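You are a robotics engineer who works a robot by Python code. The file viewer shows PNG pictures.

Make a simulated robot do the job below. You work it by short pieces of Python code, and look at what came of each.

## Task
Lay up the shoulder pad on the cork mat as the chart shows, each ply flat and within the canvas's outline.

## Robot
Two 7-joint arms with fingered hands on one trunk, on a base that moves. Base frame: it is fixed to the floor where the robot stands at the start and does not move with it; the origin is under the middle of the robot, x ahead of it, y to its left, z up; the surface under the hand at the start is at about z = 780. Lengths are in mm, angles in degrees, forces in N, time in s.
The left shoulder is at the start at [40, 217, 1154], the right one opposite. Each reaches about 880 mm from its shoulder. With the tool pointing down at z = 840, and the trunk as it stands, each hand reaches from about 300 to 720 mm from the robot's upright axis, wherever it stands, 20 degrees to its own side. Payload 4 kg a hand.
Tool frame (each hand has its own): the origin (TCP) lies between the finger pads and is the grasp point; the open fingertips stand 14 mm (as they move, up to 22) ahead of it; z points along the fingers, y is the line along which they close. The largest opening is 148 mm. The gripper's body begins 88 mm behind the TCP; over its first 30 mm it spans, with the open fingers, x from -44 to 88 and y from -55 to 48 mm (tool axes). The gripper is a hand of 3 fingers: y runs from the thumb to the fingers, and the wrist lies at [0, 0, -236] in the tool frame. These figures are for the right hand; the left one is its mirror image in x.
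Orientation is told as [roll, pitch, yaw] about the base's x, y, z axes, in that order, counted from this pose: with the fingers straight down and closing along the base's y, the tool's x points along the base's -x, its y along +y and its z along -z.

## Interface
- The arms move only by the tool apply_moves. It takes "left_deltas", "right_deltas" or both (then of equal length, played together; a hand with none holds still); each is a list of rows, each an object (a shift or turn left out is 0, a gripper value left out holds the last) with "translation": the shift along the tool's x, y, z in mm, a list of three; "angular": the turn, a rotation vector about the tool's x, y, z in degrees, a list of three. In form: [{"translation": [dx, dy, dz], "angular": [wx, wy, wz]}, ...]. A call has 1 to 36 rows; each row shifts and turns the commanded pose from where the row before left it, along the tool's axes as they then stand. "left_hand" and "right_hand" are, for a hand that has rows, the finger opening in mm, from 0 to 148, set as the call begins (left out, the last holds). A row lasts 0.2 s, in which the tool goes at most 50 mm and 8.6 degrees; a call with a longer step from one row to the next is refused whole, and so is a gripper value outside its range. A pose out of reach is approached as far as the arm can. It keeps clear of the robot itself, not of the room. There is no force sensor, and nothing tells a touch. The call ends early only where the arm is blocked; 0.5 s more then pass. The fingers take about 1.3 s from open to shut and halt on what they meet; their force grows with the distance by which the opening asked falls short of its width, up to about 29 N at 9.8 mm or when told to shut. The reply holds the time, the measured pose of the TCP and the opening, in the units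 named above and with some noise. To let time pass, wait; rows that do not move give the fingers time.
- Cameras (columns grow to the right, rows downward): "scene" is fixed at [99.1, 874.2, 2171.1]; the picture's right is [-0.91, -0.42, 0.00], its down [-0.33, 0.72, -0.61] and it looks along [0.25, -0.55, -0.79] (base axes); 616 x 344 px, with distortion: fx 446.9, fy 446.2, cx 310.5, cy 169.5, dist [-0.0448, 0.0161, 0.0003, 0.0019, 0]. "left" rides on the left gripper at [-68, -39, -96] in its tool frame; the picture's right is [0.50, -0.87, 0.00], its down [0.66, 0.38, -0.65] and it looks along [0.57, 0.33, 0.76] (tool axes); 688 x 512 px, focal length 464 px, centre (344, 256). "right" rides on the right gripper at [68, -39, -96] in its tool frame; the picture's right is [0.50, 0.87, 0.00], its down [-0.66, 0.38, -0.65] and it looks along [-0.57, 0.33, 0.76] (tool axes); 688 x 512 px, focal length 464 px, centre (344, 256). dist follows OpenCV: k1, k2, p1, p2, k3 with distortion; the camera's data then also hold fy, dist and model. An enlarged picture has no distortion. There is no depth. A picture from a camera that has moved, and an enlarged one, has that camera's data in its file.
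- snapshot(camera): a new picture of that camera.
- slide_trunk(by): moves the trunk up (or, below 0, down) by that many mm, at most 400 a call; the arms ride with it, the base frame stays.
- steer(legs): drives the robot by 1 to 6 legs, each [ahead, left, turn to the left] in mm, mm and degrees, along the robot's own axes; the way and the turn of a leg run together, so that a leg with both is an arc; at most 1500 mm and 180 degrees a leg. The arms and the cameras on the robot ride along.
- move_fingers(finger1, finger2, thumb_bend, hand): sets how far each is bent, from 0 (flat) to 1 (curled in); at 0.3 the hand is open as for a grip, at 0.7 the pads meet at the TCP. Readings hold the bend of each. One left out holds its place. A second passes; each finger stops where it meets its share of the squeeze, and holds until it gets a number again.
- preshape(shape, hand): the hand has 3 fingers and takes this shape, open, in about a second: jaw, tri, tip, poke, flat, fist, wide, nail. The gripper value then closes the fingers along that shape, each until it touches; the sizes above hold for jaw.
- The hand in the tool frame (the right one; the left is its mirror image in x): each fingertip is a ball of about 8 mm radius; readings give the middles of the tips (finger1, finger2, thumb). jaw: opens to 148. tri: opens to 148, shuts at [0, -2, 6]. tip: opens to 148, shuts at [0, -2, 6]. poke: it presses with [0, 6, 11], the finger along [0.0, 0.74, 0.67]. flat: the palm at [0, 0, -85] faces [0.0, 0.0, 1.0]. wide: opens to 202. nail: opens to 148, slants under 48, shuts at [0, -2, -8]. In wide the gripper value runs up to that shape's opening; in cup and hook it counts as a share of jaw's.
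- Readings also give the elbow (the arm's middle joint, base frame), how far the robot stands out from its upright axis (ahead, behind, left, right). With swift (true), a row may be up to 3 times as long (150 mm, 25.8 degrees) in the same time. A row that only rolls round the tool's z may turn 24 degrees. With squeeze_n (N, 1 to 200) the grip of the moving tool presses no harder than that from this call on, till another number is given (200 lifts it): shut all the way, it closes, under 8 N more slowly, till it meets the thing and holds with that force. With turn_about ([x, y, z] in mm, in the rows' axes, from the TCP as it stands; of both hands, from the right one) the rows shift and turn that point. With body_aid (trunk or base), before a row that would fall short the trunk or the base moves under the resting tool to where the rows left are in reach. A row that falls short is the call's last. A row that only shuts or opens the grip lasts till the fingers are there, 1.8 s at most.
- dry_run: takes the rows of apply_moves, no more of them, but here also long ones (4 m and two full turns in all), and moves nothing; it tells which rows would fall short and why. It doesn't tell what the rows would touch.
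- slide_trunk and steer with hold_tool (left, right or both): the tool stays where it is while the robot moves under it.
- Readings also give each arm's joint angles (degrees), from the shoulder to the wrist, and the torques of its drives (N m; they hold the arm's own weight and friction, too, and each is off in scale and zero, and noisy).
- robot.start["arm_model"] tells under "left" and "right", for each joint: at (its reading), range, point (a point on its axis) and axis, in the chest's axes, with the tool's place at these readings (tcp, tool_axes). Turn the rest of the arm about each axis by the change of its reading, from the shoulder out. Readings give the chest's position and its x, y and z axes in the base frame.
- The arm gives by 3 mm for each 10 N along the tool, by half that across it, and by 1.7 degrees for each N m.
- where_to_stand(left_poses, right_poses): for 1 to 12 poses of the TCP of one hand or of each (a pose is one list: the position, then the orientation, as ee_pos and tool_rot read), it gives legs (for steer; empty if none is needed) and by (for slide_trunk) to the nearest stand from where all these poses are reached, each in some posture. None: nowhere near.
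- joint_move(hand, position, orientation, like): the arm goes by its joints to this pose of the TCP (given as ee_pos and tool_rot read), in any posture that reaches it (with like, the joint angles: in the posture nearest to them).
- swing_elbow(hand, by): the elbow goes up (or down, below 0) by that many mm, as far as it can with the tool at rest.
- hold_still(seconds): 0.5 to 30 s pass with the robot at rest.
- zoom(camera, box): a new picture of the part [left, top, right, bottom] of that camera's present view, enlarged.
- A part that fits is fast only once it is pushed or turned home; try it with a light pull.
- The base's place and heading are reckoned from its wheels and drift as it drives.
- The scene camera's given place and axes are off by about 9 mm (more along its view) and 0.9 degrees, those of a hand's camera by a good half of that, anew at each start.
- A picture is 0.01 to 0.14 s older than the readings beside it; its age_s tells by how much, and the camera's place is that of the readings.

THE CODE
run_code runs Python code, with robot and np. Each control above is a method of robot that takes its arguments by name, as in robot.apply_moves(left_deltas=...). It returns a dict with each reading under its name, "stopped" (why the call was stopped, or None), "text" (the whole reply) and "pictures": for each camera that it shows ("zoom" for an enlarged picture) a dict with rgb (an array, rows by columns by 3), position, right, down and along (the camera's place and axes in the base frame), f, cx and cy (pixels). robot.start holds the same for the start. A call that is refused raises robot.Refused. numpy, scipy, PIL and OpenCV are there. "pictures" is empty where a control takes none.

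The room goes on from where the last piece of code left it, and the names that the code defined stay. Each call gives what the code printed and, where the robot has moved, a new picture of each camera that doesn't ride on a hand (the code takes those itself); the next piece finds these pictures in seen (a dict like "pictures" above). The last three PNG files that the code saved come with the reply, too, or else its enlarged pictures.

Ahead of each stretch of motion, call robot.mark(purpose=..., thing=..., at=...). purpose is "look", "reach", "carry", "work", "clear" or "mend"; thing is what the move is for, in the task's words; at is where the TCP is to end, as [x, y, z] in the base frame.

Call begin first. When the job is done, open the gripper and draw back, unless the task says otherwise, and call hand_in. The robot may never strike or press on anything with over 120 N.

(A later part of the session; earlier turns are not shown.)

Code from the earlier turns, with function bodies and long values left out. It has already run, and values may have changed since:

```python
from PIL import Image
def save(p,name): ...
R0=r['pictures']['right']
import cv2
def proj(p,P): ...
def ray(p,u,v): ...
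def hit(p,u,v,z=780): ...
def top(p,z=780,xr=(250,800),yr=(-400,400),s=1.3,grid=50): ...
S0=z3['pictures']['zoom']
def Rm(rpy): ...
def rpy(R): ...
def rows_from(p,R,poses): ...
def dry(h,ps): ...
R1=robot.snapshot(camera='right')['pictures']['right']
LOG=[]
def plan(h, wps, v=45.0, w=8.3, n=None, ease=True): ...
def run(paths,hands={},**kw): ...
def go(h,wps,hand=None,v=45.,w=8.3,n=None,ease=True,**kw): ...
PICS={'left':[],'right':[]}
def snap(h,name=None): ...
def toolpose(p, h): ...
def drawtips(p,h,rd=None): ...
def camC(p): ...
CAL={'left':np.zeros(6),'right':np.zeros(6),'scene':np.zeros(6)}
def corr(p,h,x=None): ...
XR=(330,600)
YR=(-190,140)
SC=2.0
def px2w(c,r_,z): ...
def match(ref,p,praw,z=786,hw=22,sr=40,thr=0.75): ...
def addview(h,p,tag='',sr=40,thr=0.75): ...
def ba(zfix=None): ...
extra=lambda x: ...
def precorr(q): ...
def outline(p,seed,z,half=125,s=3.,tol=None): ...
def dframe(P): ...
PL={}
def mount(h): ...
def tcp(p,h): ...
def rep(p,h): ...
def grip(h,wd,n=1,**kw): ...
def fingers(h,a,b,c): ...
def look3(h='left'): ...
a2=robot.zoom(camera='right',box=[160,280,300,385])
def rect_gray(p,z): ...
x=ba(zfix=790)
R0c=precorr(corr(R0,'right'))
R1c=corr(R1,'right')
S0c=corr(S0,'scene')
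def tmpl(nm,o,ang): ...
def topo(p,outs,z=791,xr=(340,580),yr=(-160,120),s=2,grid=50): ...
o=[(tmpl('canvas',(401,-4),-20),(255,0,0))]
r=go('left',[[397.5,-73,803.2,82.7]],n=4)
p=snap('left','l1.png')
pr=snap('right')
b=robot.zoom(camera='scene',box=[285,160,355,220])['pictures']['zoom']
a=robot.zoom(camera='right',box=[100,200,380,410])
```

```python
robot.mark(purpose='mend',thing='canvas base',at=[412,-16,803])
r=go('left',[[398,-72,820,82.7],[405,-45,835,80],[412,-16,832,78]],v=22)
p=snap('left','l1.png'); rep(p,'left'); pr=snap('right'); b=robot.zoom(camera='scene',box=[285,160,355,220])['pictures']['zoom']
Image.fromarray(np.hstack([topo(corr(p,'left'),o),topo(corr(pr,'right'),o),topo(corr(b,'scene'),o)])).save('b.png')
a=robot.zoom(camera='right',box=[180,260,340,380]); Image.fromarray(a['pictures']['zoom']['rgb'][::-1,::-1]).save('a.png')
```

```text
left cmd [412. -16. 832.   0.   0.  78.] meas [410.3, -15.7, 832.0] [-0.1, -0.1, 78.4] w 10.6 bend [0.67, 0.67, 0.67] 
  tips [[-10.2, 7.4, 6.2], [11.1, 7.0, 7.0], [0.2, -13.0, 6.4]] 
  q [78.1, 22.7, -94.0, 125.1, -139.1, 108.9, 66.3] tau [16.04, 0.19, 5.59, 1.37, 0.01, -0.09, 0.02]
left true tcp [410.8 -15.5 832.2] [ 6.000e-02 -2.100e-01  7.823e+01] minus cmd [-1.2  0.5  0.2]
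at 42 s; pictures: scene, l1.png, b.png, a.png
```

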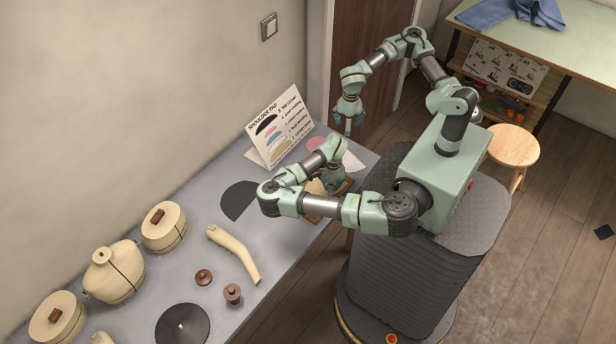

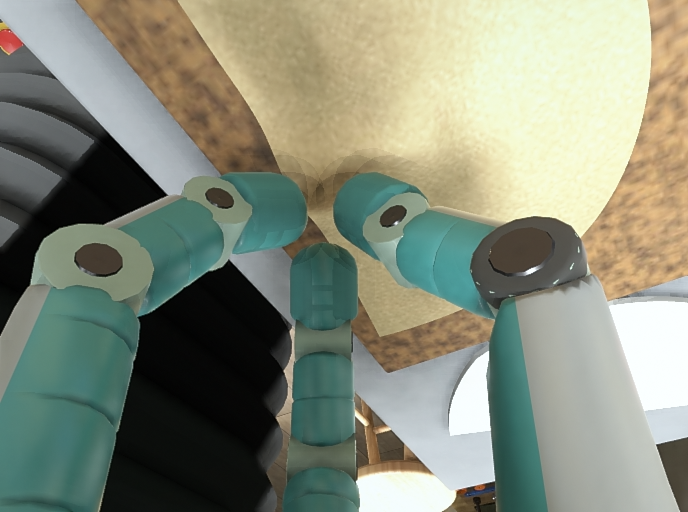

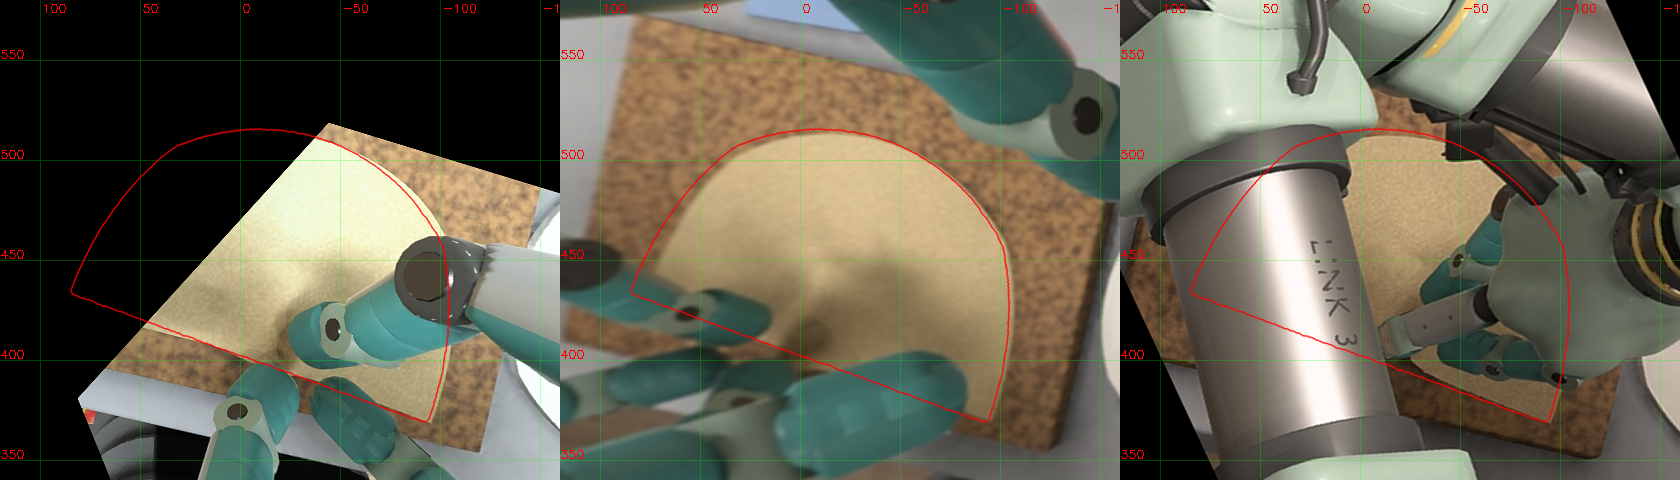

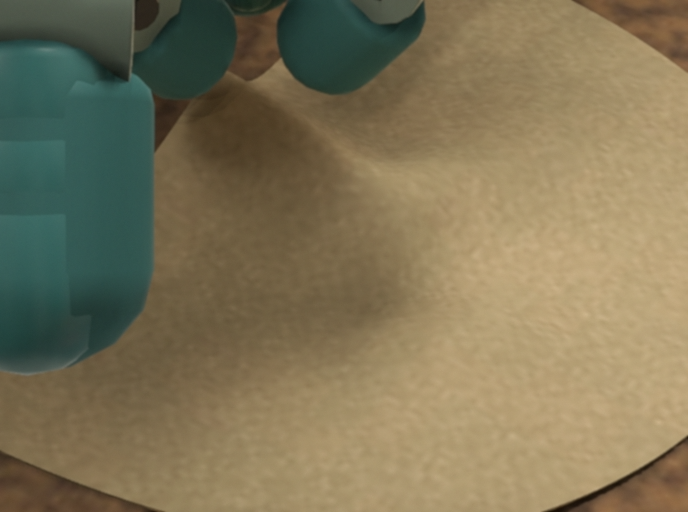

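```python
az=corr(a['pictures']['zoom'],'right')
for (u,v) in ((232,72),(320,130),(400,180)):
    print([np.round(hit(az,687-u,511-v,zz),1) for zz in (791,796,801,806)])
b2=robot.zoom(camera='scene',box=[305,180,345,210]); save(b2['pictures']['zoom'],'c.png')
```

```text
[array([401.8,  14.9, 791. ]), array([403.2,   8. , 796. ]), array([404.5,   1.1, 801. ]), array([405.9,  -5.8, 806. ])]
[array([423.3,   1.9, 791. ]), array([424.2,  -4.8, 796. ]), array([425.1, -11.4, 801. ]), array([426.1, -18.1, 806. ])]
[array([441.5,  -8.5, 791. ]), array([442.1, -14.9, 796. ]), array([442.6, -21.3, 801. ]), array([443.2, -27.8, 806. ])]
at 42 s; pictures: c.png
```

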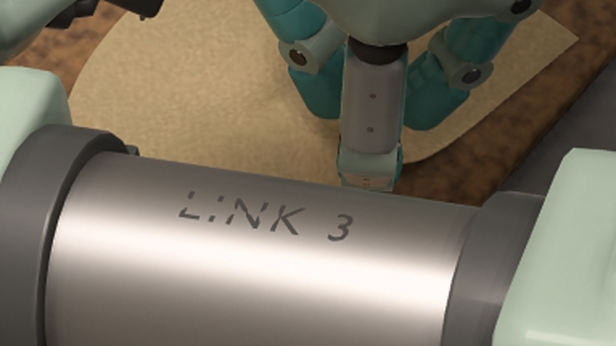

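```python
r=go('left',[[398,-11.5,824,78],[397.5,-11.5,801.5,78]],v=10)
p=snap('left','l1.png'); rep(p,'left'); pr=snap('right'); b=robot.zoom(camera='scene',box=[285,160,355,220])['pictures']['zoom']
Image.fromarray(np.hstack([topo(corr(p,'left'),o),topo(corr(pr,'right'),o),topo(corr(b,'scene'),o)])).save('b.png')
a=robot.zoom(camera='right',box=[180,260,340,380]); Image.fromarray(a['pictures']['zoom']['rgb'][::-1,::-1]).save('a.png')
```

```text
left cmd [397.5 -11.5 801.5   0.    0.   78. ] meas [397.3, -11.0, 804.1] [-0.1, -0.1, 78.4] w 10.8 bend [0.67, 0.67, 0.67] 
  tips [[-10.2, 7.4, 6.2], [11.1, 7.0, 7.0], [0.3, -11.5, 4.9]] 
  q [74.8, 22.7, -96.5, 126.0, -143.1, 107.5, 68.6] tau [13.72, 0.61, 3.83, 0.61, -0.21, -0.26, 0.01]
left true tcp [397.8 -12.  804.6] [ 2.000e-02 -1.900e-01  7.831e+01] minus cmd [ 0.3 -0.5  3.1]
at 43 s; pictures: scene, l1.png, b.png, a.png
```

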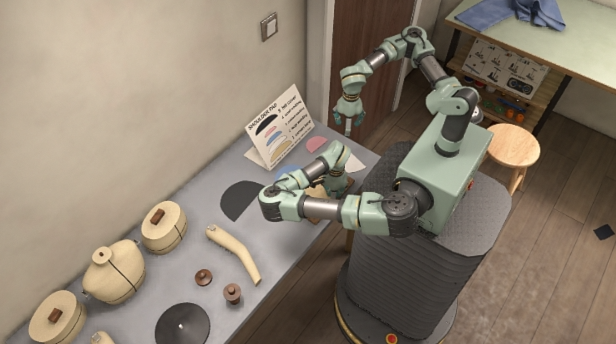

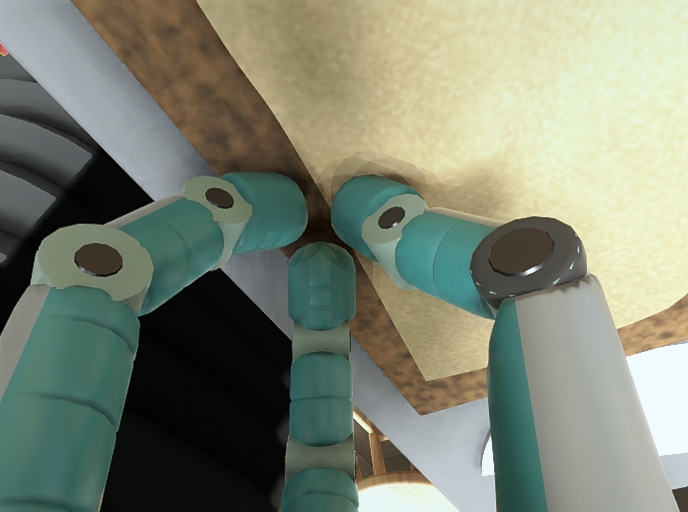

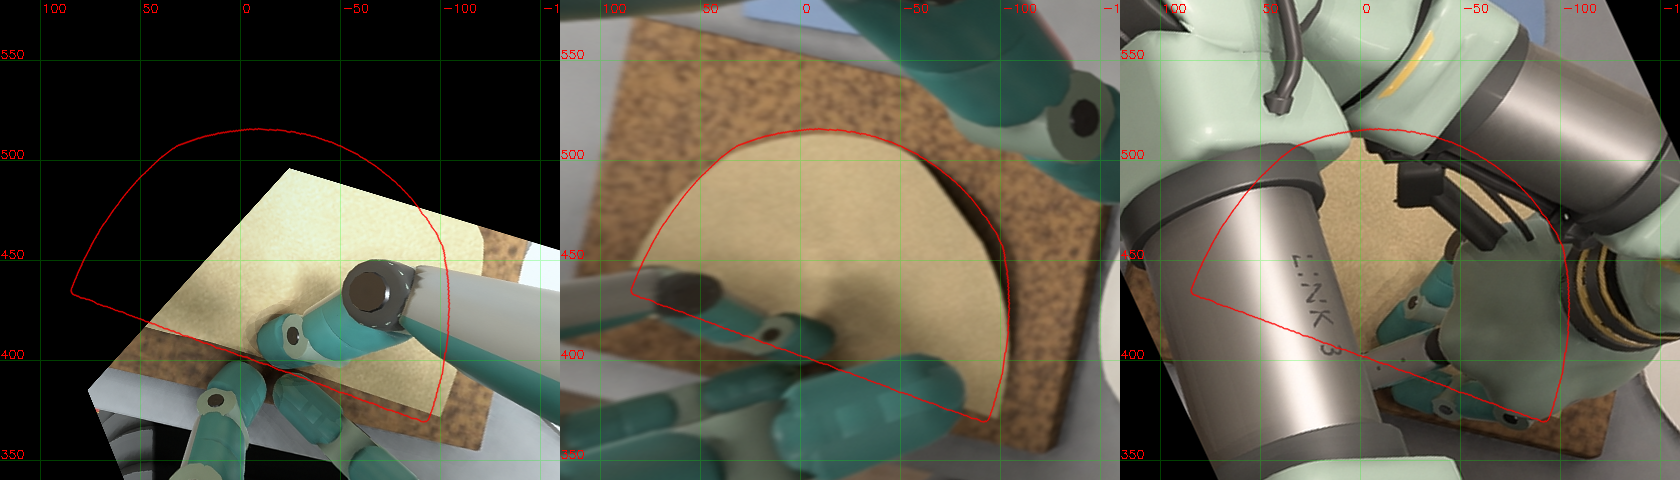

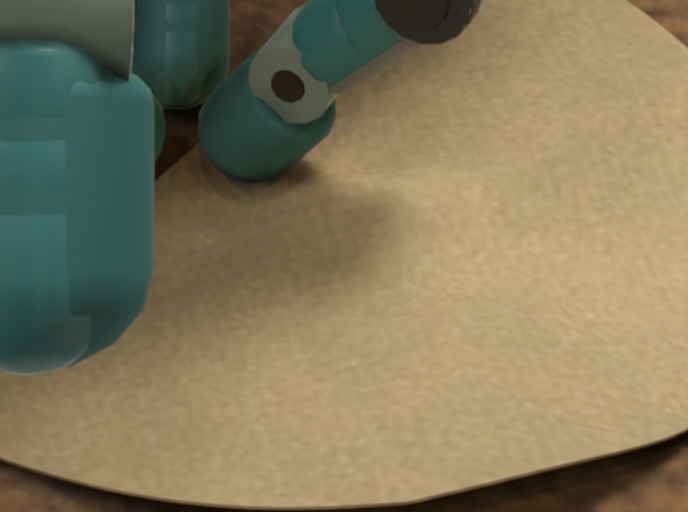

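```python
def enh(im,s=12,g=5):
    f=im.astype(np.float32).mean(2); h=f-cv2.GaussianBlur(f,(0,0),s); return np.clip(128+h*g,0,255).astype(np.uint8)
zs=[robot.zoom(camera='left',box=[330,0,610,208])['pictures']['zoom'] for i in range(4)]
zl=dict(zs[0]); zl['rgb']=np.mean([q['rgb'] for q in zs],0).astype(np.uint8)
zs=[robot.zoom(camera='right',box=[180,260,300,350])['pictures']['zoom'] for i in range(4)]
zr=dict(zs[0]); zr['rgb']=np.mean([q['rgb'] for q in zs],0).astype(np.uint8)
k2=dict(z=792,xr=(390,500),yr=(-80,30),s=6,grid=0)
tl=top(corr(zl,'left'),**k2); tr=top(corr(zr,'right'),**k2)
Image.fromarray(np.hstack([tl,tr])).save('a.png'); Image.fromarray(np.hstack([enh(tl,g=8),enh(tr,g=12)])).save('b.png'); save(zl,'c.png')
```

```text
at 43 s; pictures: a.png, b.png, c.png
```

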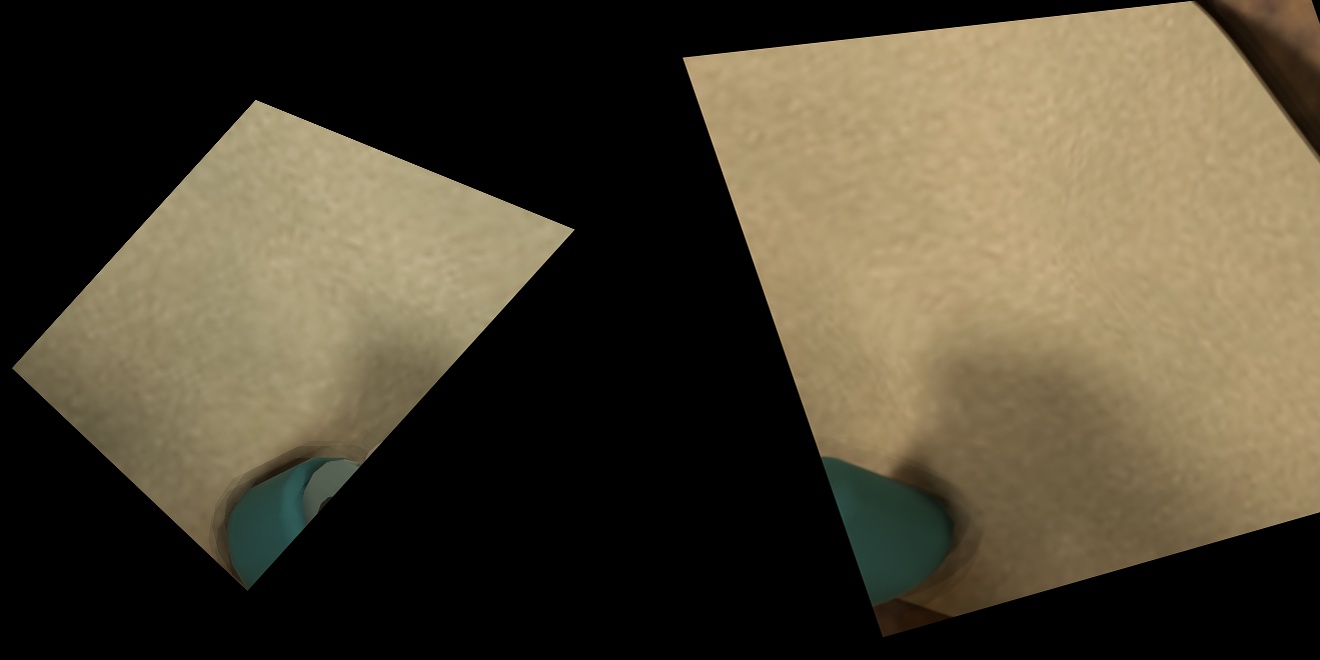

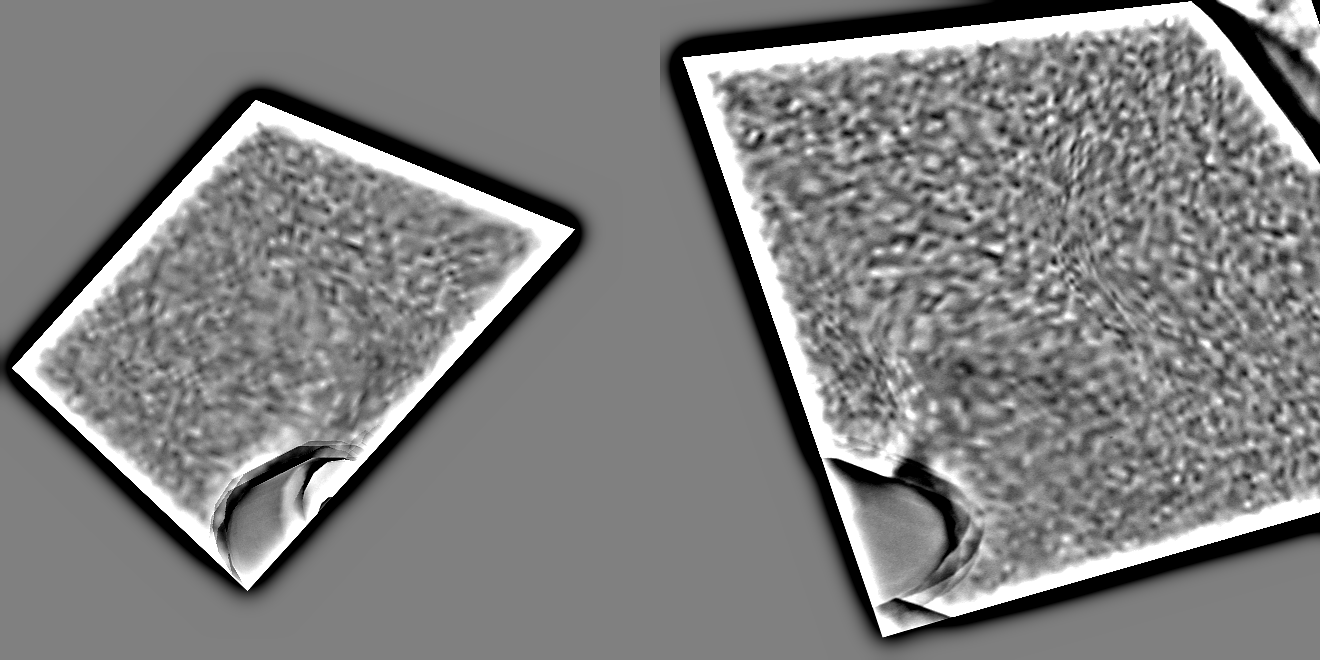

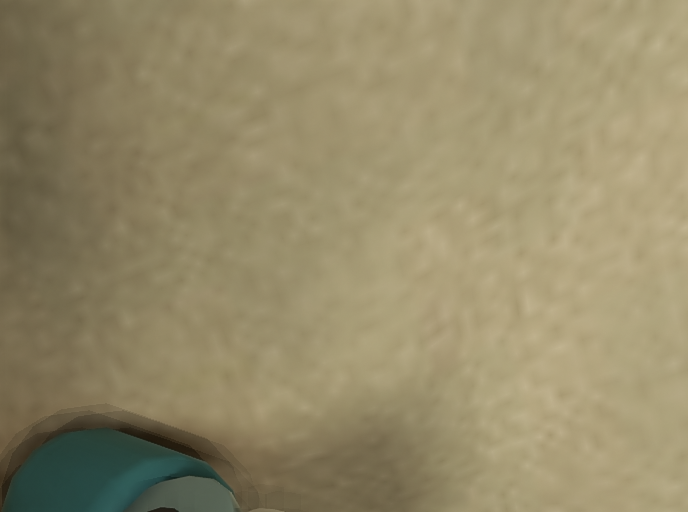

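```python
def plyview(p,o_,ang,z,s=4,ur=(-5,120),tr=(-100,100)):
    a=np.radians(ang); n=np.array([np.cos(a),np.sin(a)]); t=np.array([-n[1],n[0]])
    U=ur[1]-np.arange(int((ur[1]-ur[0])*s))/s; T=tr[1]-np.arange(int((tr[1]-tr[0])*s))/s
    TTt,UU=np.meshgrid(T,U); P=np.array(o_)+UU[...,None]*n+TTt[...,None]*t
    uv=proj(p,np.dstack([P,np.full_like(UU,z)])).astype(np.float32)
    return cv2.remap(p['rgb'],uv[...,0],uv[...,1],cv2.INTER_CUBIC)
A0=plyview(corr(PICS['left'][1],'left'),PL['canvas']['o'],PL['canvas']['ang'],781)
A1=plyview(corr(PICS['left'][20],'left'),(401,-4),-20,791)
def hp(im,s1=1.2,s2=6):
    f=im.astype(np.float32).mean(2); return cv2.GaussianBlur(f,(0,0),s1)-cv2.GaussianBlur(f,(0,0),s2)
def flow(A0,A1,hw=14,sr=48,step=14,thr=0.55):
    g0,g1=np.clip(hp(A0),-5,5),np.clip(hp(A1),-5,5); out=[]
    for r_ in range(hw,g0.shape[0]-hw,step):
        for c_ in range(hw,g0.shape[1]-hw,step):
            col=A0[r_-hw:r_+hw+1,c_-hw:c_+hw+1].astype(int)
            if ((col[...,0]-col[...,2])<20).any(): continue
            a0,b0=max(0,r_-hw-sr),max(0,c_-hw-sr)
            res=cv2.matchTemplate(g1[a0:r_+hw+sr+1,b0:c_+hw+sr+1],g0[r_-hw:r_+hw+1,c_-hw:c_+hw+1],cv2.TM_CCOEFF_NORMED)
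            i,j=np.unravel_index(res.argmax(),res.shape)
            if res[i,j]>thr: out.append((c_,r_,b0+j+hw,a0+i+hw,res[i,j]))
    return np.array(out)
fl=flow(A0,A1); print(len(fl))
vis=A0.copy()
for c_,r_,c2,r2,s_ in fl: cv2.arrowedLine(vis,(int(c_),int(r_)),(int(c2),int(r2)),(255,0,0),1,tipLength=0.2)
Image.fromarray(np.vstack([np.hstack([vis,A1]),cv2.cvtColor(np.hstack([enh(A0,6,12),enh(A1,6,12)]),cv2.COLOR_GRAY2RGB)])).save('a.png')
```

```text
725
at 43 s; pictures: a.png
```

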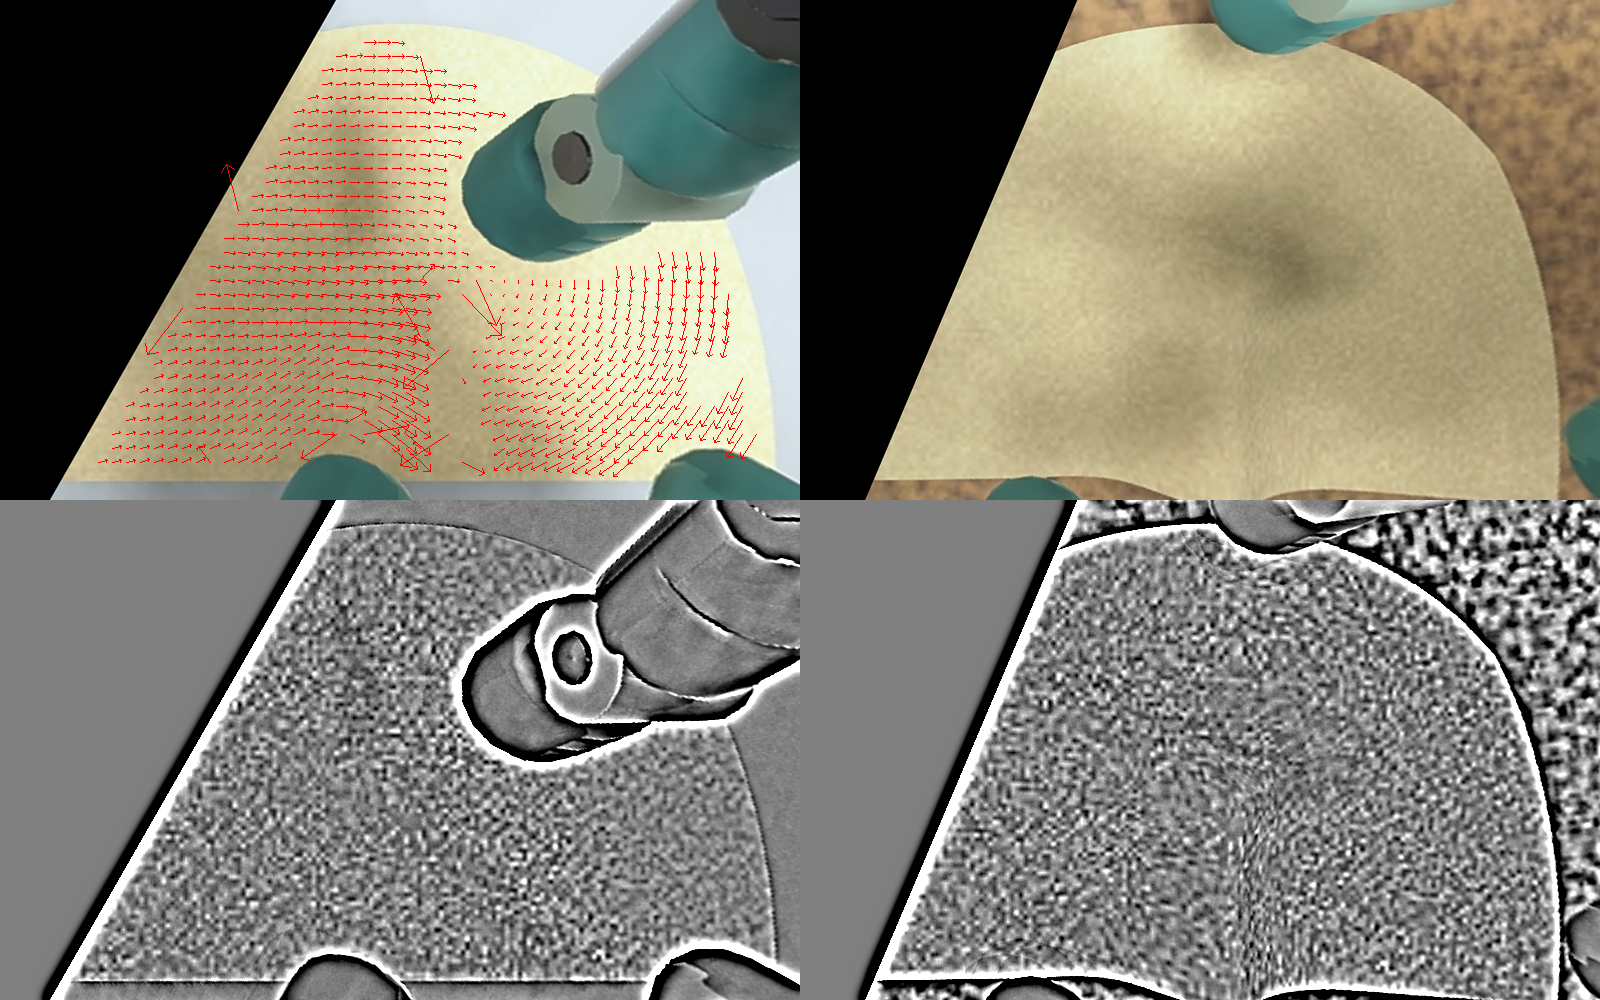

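```python
def tri(pa,ua,pb,ub):
    da,db=ray(pa,*ua),ray(pb,*ub); oa,ob=np.array(pa['position']),np.array(pb['position'])
    s_=np.linalg.lstsq(np.c_[da,-db],ob-oa,rcond=None)[0]; A_,B_=oa+s_[0]*da,ob+s_[1]*db
    return (A_+B_)/2,np.linalg.norm(A_-B_)
def avgzoom(cam,box,n=6):
    zs=[robot.zoom(camera=cam,box=box)['pictures']['zoom'] for i in range(n)]
    q=dict(zs[0]); q['rgb']=np.mean([k['rgb'] for k in zs],0).round().astype(np.uint8); return corr(q,cam)
O2,AN2=(398,-10),-16.5
pl_=corr(PICS['left'][-1],'left'); zrc=avgzoom('right',[150,250,310,370])
B1=plyview(pl_,O2,AN2,792); B2=plyview(zrc,O2,AN2,792)
f1=flow(A0,B1,hw=11,sr=40,step=8,thr=0.6); f2=flow(A0,B2,hw=11,sr=40,step=8,thr=0.55); print(len(f1),len(f2))
def pw(c_,r_,o_,ang,z):
    a=np.radians(ang); n=np.array([np.cos(a),np.sin(a)]); t=np.array([-n[1],n[0]]); return np.r_[np.array(o_)+(120-r_/4)*n+(100-c_/4)*t,z]
d2={(k[0],k[1]):k for k in f2}; pts=[]
for k in f1:
    if (k[0],k[1]) in d2:
        k2=d2[(k[0],k[1])]
        P,e=tri(pl_,proj(pl_,pw(k[2],k[3],O2,AN2,792)),zrc,proj(zrc,pw(k2[2],k2[3],O2,AN2,792)))
        if e<1.5: pts.append(np.r_[k[0],k[1],P,P[:2]-pw(k[0],k[1],O2,AN2,0)[:2]])
pts=np.array(pts); print(len(pts))
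import matplotlib; matplotlib.use('Agg'); import matplotlib.pyplot as plt
fig,ax=plt.subplots(1,2,figsize=(16,7))
s_=ax[0].scatter(-pts[:,3],pts[:,2],c=pts[:,4],cmap='turbo',s=60,vmin=789,vmax=800); plt.colorbar(s_); ax[0].axis('equal')
m_=np.median(pts[:,5:7],0); ax[1].quiver(-pts[:,3],pts[:,2],-(pts[:,6]-m_[1]),pts[:,5]-m_[0],angles='xy',scale_units='xy',scale=0.7); ax[1].axis('equal')
plt.tight_layout(); plt.savefig('a.png')
Image.fromarray(np.hstack([enh(B1,6,12),enh(B2,6,16)])).save('b.png')
```

```text
1647 2204
684
Traceback (most recent call last):
  File "code38", line 22, in <module>
    import matplotlib; matplotlib.use('Agg'); import matplotlib.pyplot as plt
    ^^^^^^^^^^^^^^^^^
ModuleNotFoundError: No module named 'matplotlib'
at 43 s; pictures: 237_zoom.png, 238_zoom.png, 239_zoom.png
```

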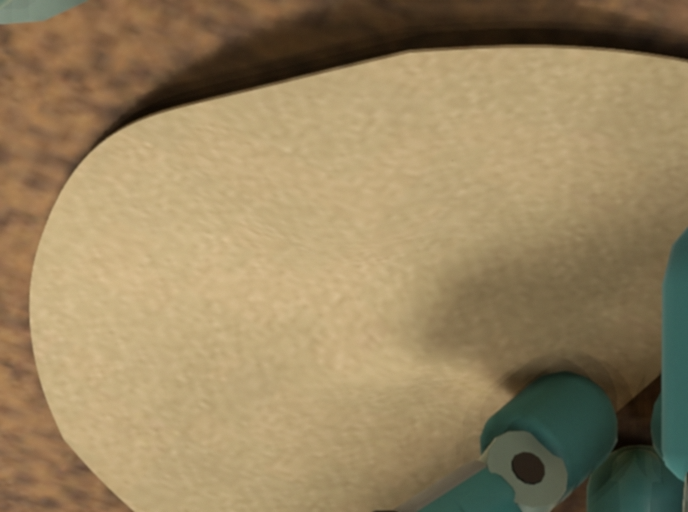

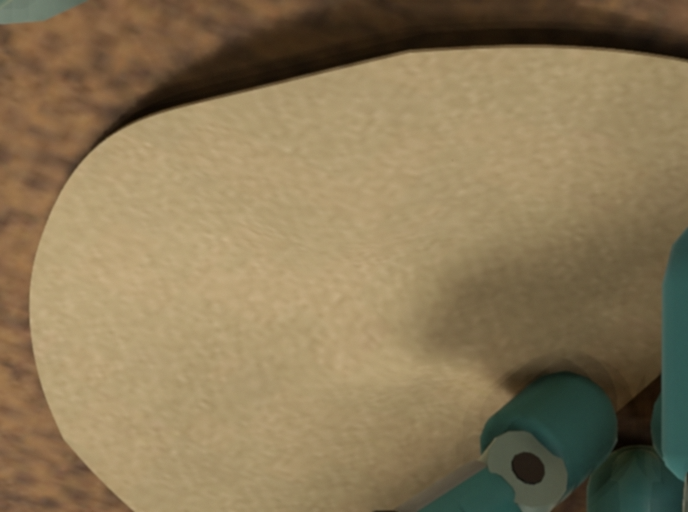

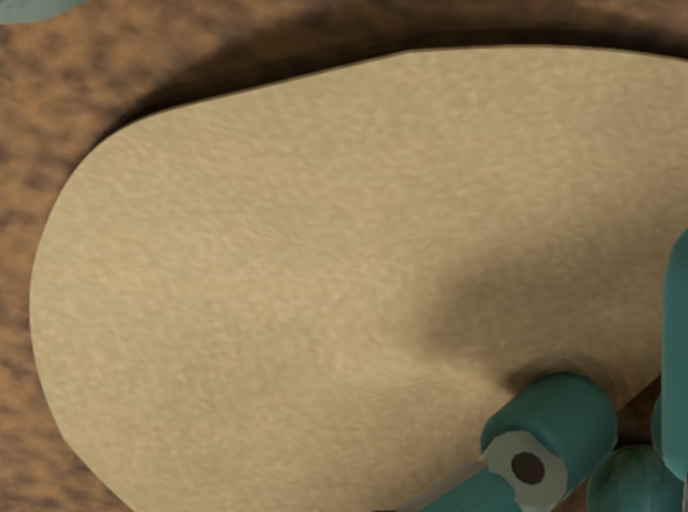

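```python
def hmap(pts,xr=(380,520),yr=(-110,70),s=5,z0=789,z1=801,ar=True):
    im=np.full((int((xr[1]-xr[0])*s),int((yr[1]-yr[0])*s),3),255,np.uint8); im2=im.copy()
    lut=cv2.applyColorMap(np.arange(256,dtype=np.uint8)[:,None],cv2.COLORMAP_TURBO)[:,0,::-1]
    m_=np.median(pts[:,5:7],0)
    for q in pts:
        c_=(int((yr[1]-q[3])*s),int((xr[1]-q[2])*s)); k=int(np.clip((q[4]-z0)/(z1-z0),0,1)*255)
        cv2.circle(im,c_,6,[int(v) for v in lut[k]],-1)
        d=(q[5:7]-m_)*s*2; cv2.arrowedLine(im2,c_,(int(c_[0]-d[1]),int(c_[1]-d[0])),(0,0,0),1,tipLength=0.25)
    for I in (im,im2):
        for x_ in range(xr[0],xr[1],20): cv2.putText(I,str(x_),(0,int((xr[1]-x_)*s)),0,0.4,(0,0,0),1)
        for y_ in range(-100,yr[1],20): cv2.putText(I,str(y_),(int((yr[1]-y_)*s),12),0,0.4,(0,0,0),1)
    for i in range(13): cv2.putText(im,str(z0+i*(z1-z0)/12)[:5],(40+i*60,im.shape[0]-8),0,0.5,[int(v) for v in lut[int(i*255/12)]],2)
    return np.hstack([im,im2]) if ar else im
Image.fromarray(hmap(pts)).save('a.png')
Image.fromarray(np.hstack([enh(B1,6,12),enh(B2,6,16)])).save('b.png')
```

```text
at 43 s; pictures: a.png, b.png
```

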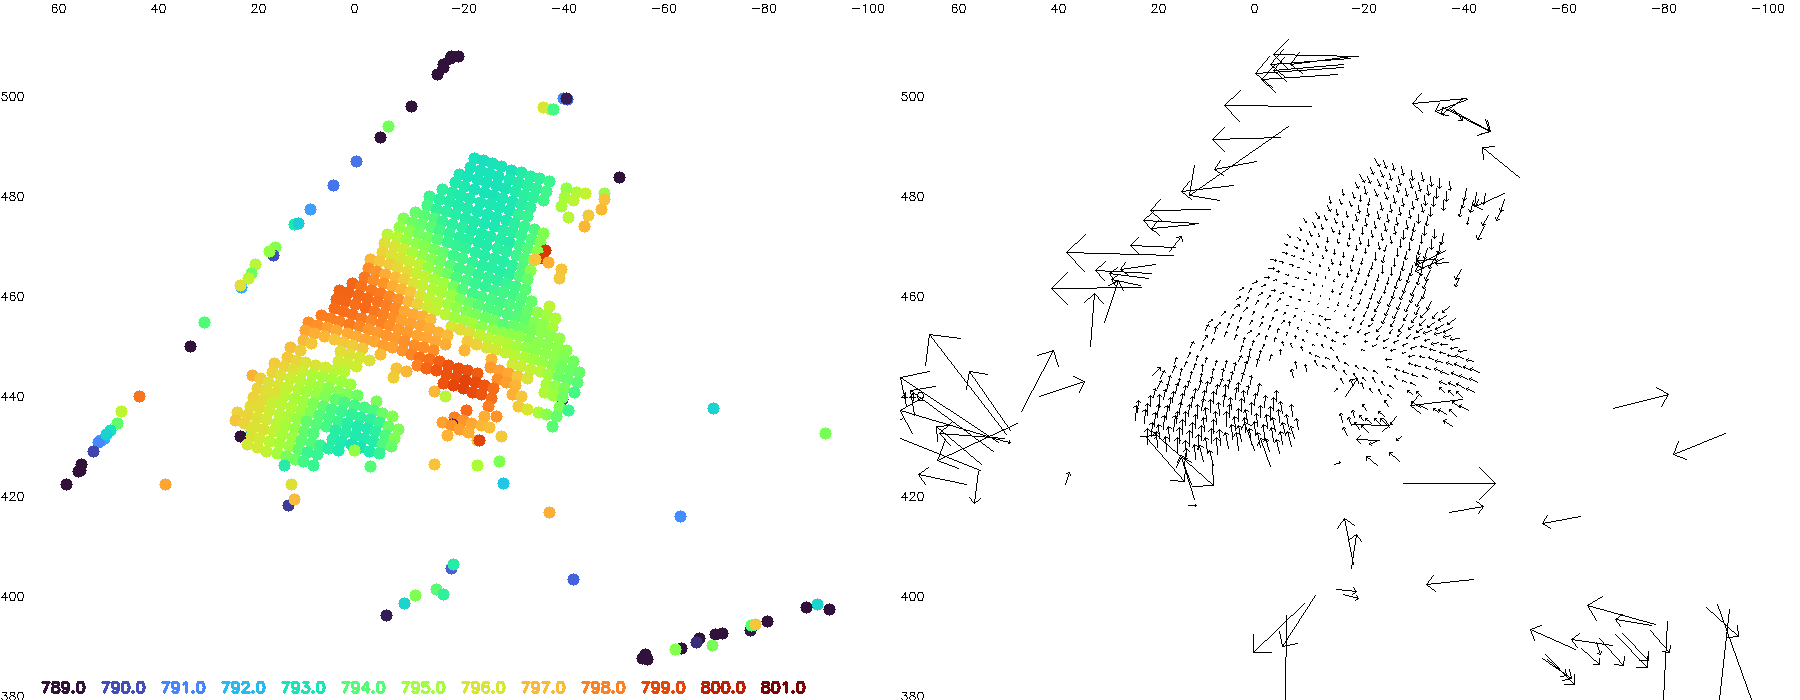

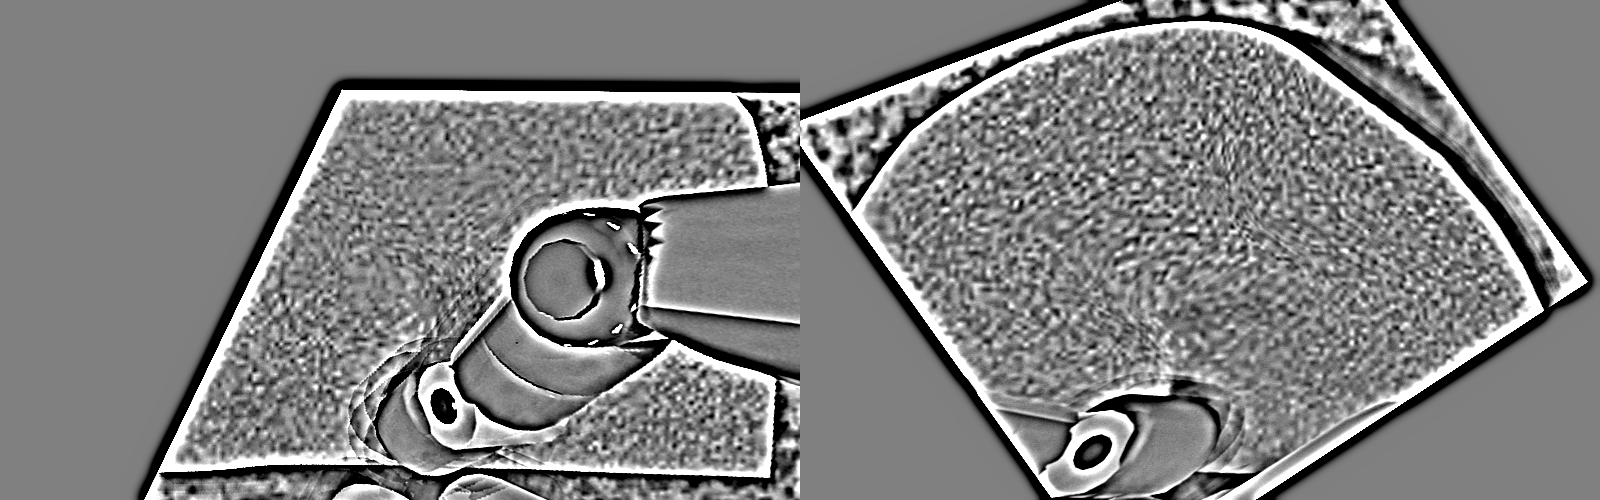

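```python
robot.mark(purpose='mend',thing='canvas base',at=[444,-21,803])
r=go('left',[[402,-12.5,822,78],[430,-18,828,78],[444,-21,818,78]],hand=0,v=20)
p=snap('left','l1.png'); rep(p,'left'); pr=snap('right')
im1=topo(corr(pr,'right'),o)
r=go('left',[[444,-21,800.5,78]],v=8)
p=snap('left'); rep(p,'left'); pr=snap('right'); b=robot.zoom(camera='scene',box=[285,160,355,220])['pictures']['zoom']
Image.fromarray(np.hstack([im1,topo(corr(p,'left'),o),topo(corr(pr,'right'),o)])).save('b.png')
a=robot.zoom(camera='right',box=[100,200,380,410]); Image.fromarray(a['pictures']['zoom']['rgb'][::-1,::-1]).save('a.png')
```

```text
left cmd [444. -21. 818.   0.   0.  78.] meas [443.9, -20.1, 818.0] [0.0, -0.2, 78.4] w 0.0 bend [0.69, 0.69, 0.7] 
  tips [[-7.7, 3.9, 7.1], [6.0, 3.7, 8.5], [0.9, -6.2, 7.6]] 
  q [77.6, 23.0, -94.6, 117.7, -138.1, 105.7, 60.6] tau [16.76, -0.34, 5.74, 1.53, -0.07, -0.09, 0.09]
left true tcp [444.5 -20.6 816.7] [ 0.12 -0.16 78.31] minus cmd [ 0.5  0.4 -1.3]
left cmd [444.  -21.  800.5   0.    0.   78. ] meas [442.5, -21.0, 806.4] [-0.1, 0.0, 78.4] w 0.0 bend [0.7, 0.7, 0.7] 
  tips [[-6.0, 3.2, 7.0], [3.5, 4.5, 8.2], [-0.1, -5.2, 7.1]] 
  q [76.4, 23.0, -95.2, 117.1, -139.1, 104.6, 60.7] tau [12.57, -0.07, 2.47, -0.2, -0.23, -0.4, -0.01]
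left true tcp [443.1 -21.5 807.3] [4.000e-02 8.000e-02 7.828e+01] minus cmd [-0.9 -0.5  6.8]
at 48 s; pictures: scene, l1.png, b.png, a.png
```

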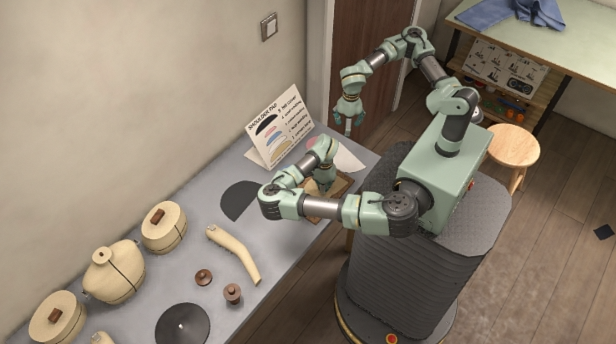

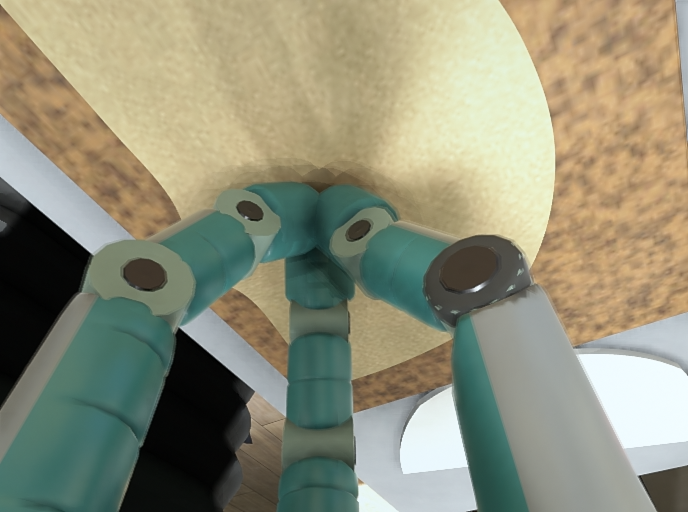

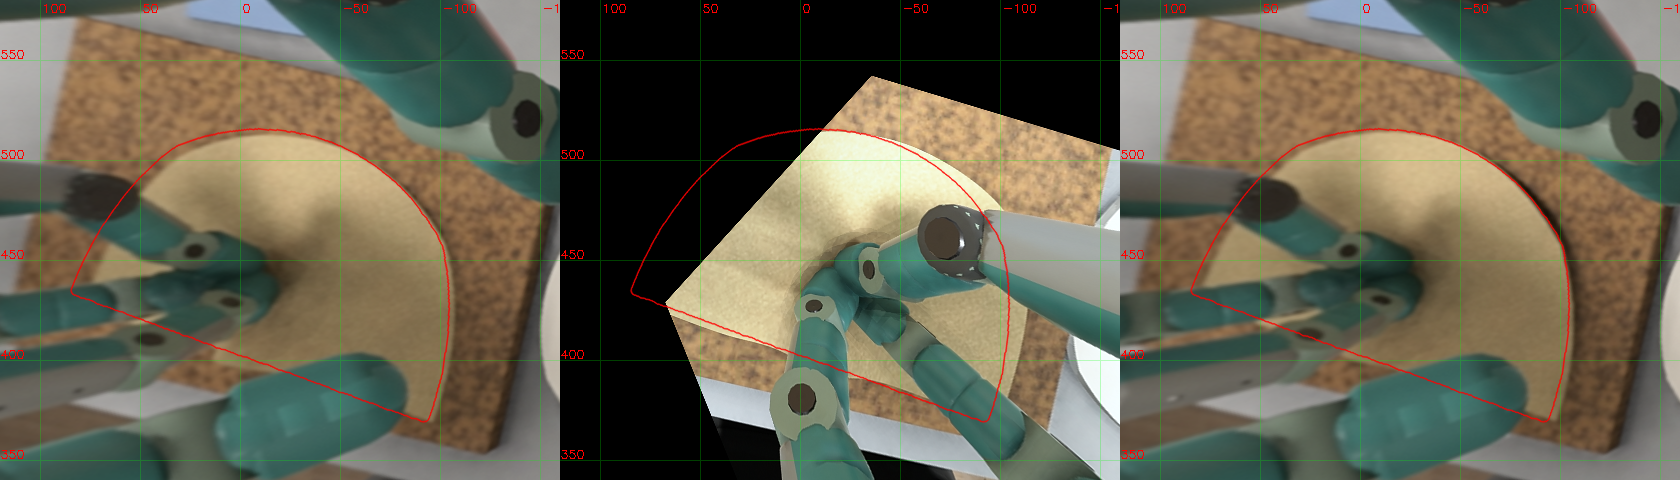

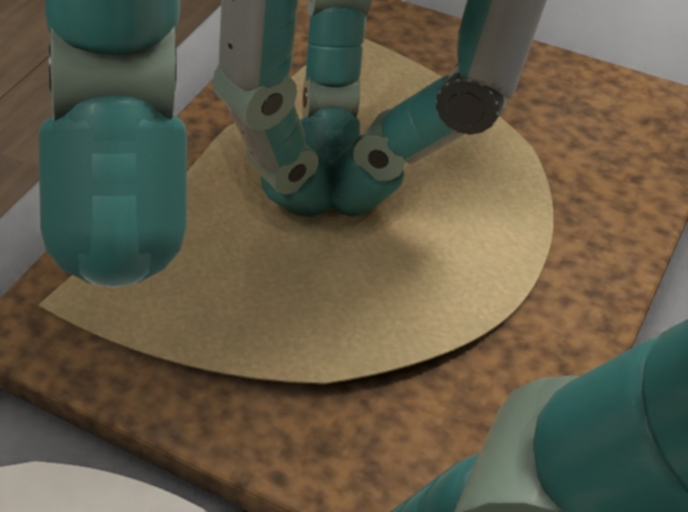

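```python
robot.mark(purpose='clear',thing='canvas base',at=[455,-5,850])
r=go('left',[[444,-21,816,78]],v=10)
r=go('left',[[455,-5,850,78]],hand=70,v=20)
p=snap('left','l1.png'); rep(p,'left'); pr=snap('right'); b=robot.zoom(camera='scene',box=[285,160,355,220])['pictures']['zoom']
Image.fromarray(np.hstack([topo(corr(p,'left'),o),topo(corr(pr,'right'),o),topo(corr(b,'scene'),o)])).save('b.png')
a=robot.zoom(camera='right',box=[100,200,380,410]); Image.fromarray(a['pictures']['zoom']['rgb'][::-1,::-1]).save('a.png')
```

```text
left cmd [444. -21. 816.   0.   0.  78.] meas [443.1, -19.5, 815.7] [-0.1, -0.1, 78.4] w 0.0 bend [0.7, 0.7, 0.7] 
  tips [[-5.4, 2.4, 6.9], [3.5, 4.5, 8.2], [-0.1, -5.2, 7.1]] 
  q [77.5, 23.1, -94.8, 117.8, -138.3, 105.5, 60.8] tau [17.5, 0.48, 6.02, 1.28, 0.12, -0.03, -0.03]
left cmd [455.  -5. 850.   0.   0.  78.] meas [455.1, -3.8, 850.3] [-0.1, -0.1, 78.4] w 69.3 bend [0.51, 0.51, 0.51] 
  tips [[-36.8, 20.9, 6.4], [37.3, 20.8, 5.7], [-1.1, -43.2, 6.0]] 
  q [81.4, 26.1, -92.6, 119.5, -134.3, 107.3, 58.1] tau [17.42, 0.61, 5.61, 0.77, 0.07, -0.03, -0.04]
left true tcp [455.1  -5.3 848.9] [ 0.1  -0.19 78.3 ] minus cmd [ 0.1 -0.3 -1.1]
at 50 s; pictures: scene, l1.png, b.png, a.png
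```

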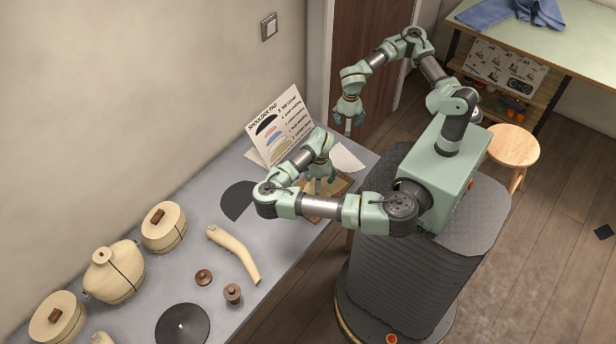

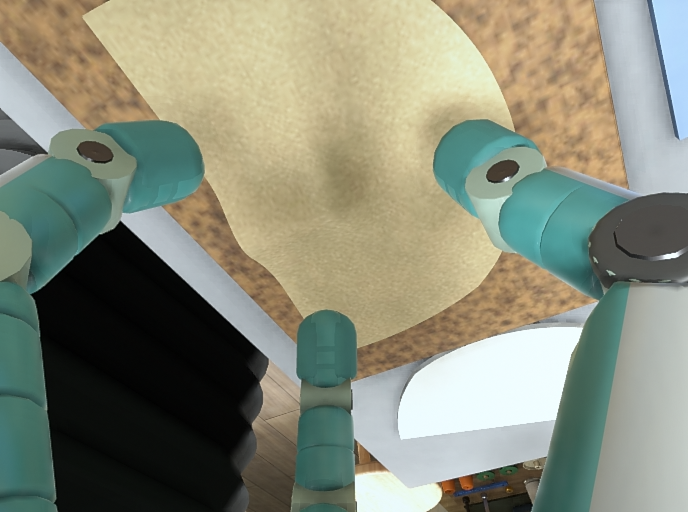

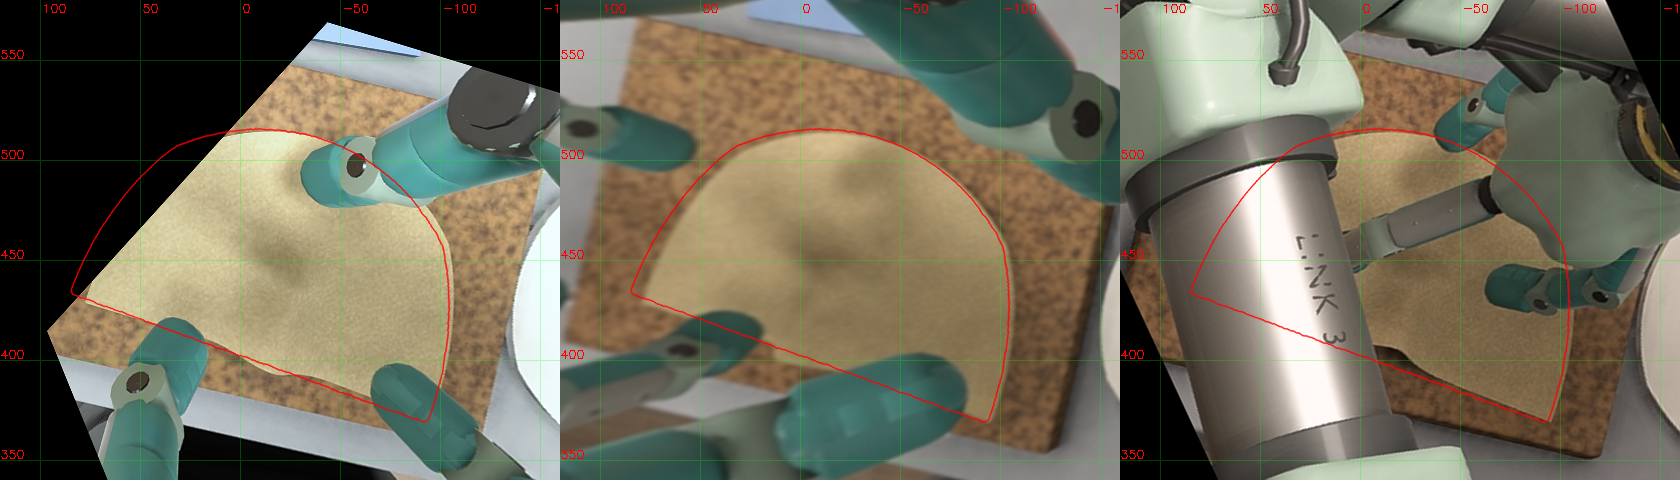

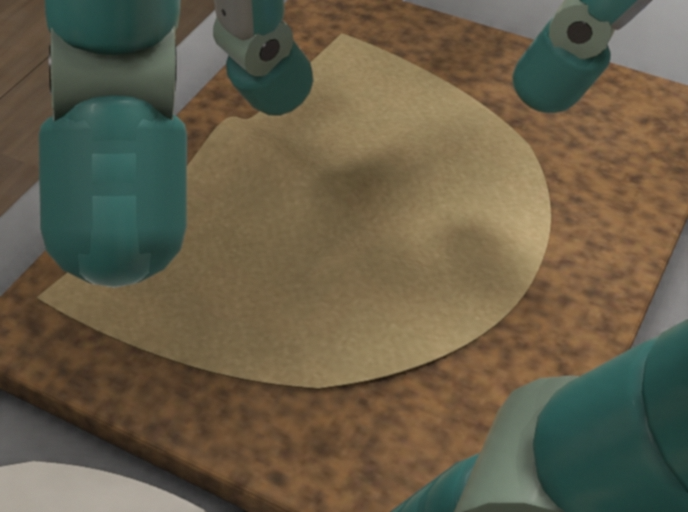

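```python
def stereo(pa,pb,o_,ang,z=793,hw=12,sr=36,step=8,thr=0.55):
    Ba=plyview(pa,o_,ang,z); Bb=plyview(pb,o_,ang,z); f=flow(Ba,Bb,hw=hw,sr=sr,step=step,thr=thr); out=[]
    for k in f:
        P,e=tri(pa,proj(pa,pw(k[0],k[1],o_,ang,z)),pb,proj(pb,pw(k[2],k[3],o_,ang,z)))
        if e<1.0: out.append(np.r_[k[0],k[1],P,0,0])
    return np.array(out)
zrc=avgzoom('right',[140,215,350,400],4); zlc=avgzoom('left',[60,0,540,357],4)
pts=stereo(zlc,zrc,(399,-10),-18,hw=9,sr=48,step=6); print(len(pts),np.percentile(pts[:,4],[2,10,50,90,98]))
Image.fromarray(hmap(pts,z0=790,z1=802,ar=False,xr=(360,520),yr=(-110,90))).save('a.png')
```

```text
813 [787.56247903 790.9645752  791.96942821 796.88413901 799.66458871]
at 50 s; pictures: a.png
```

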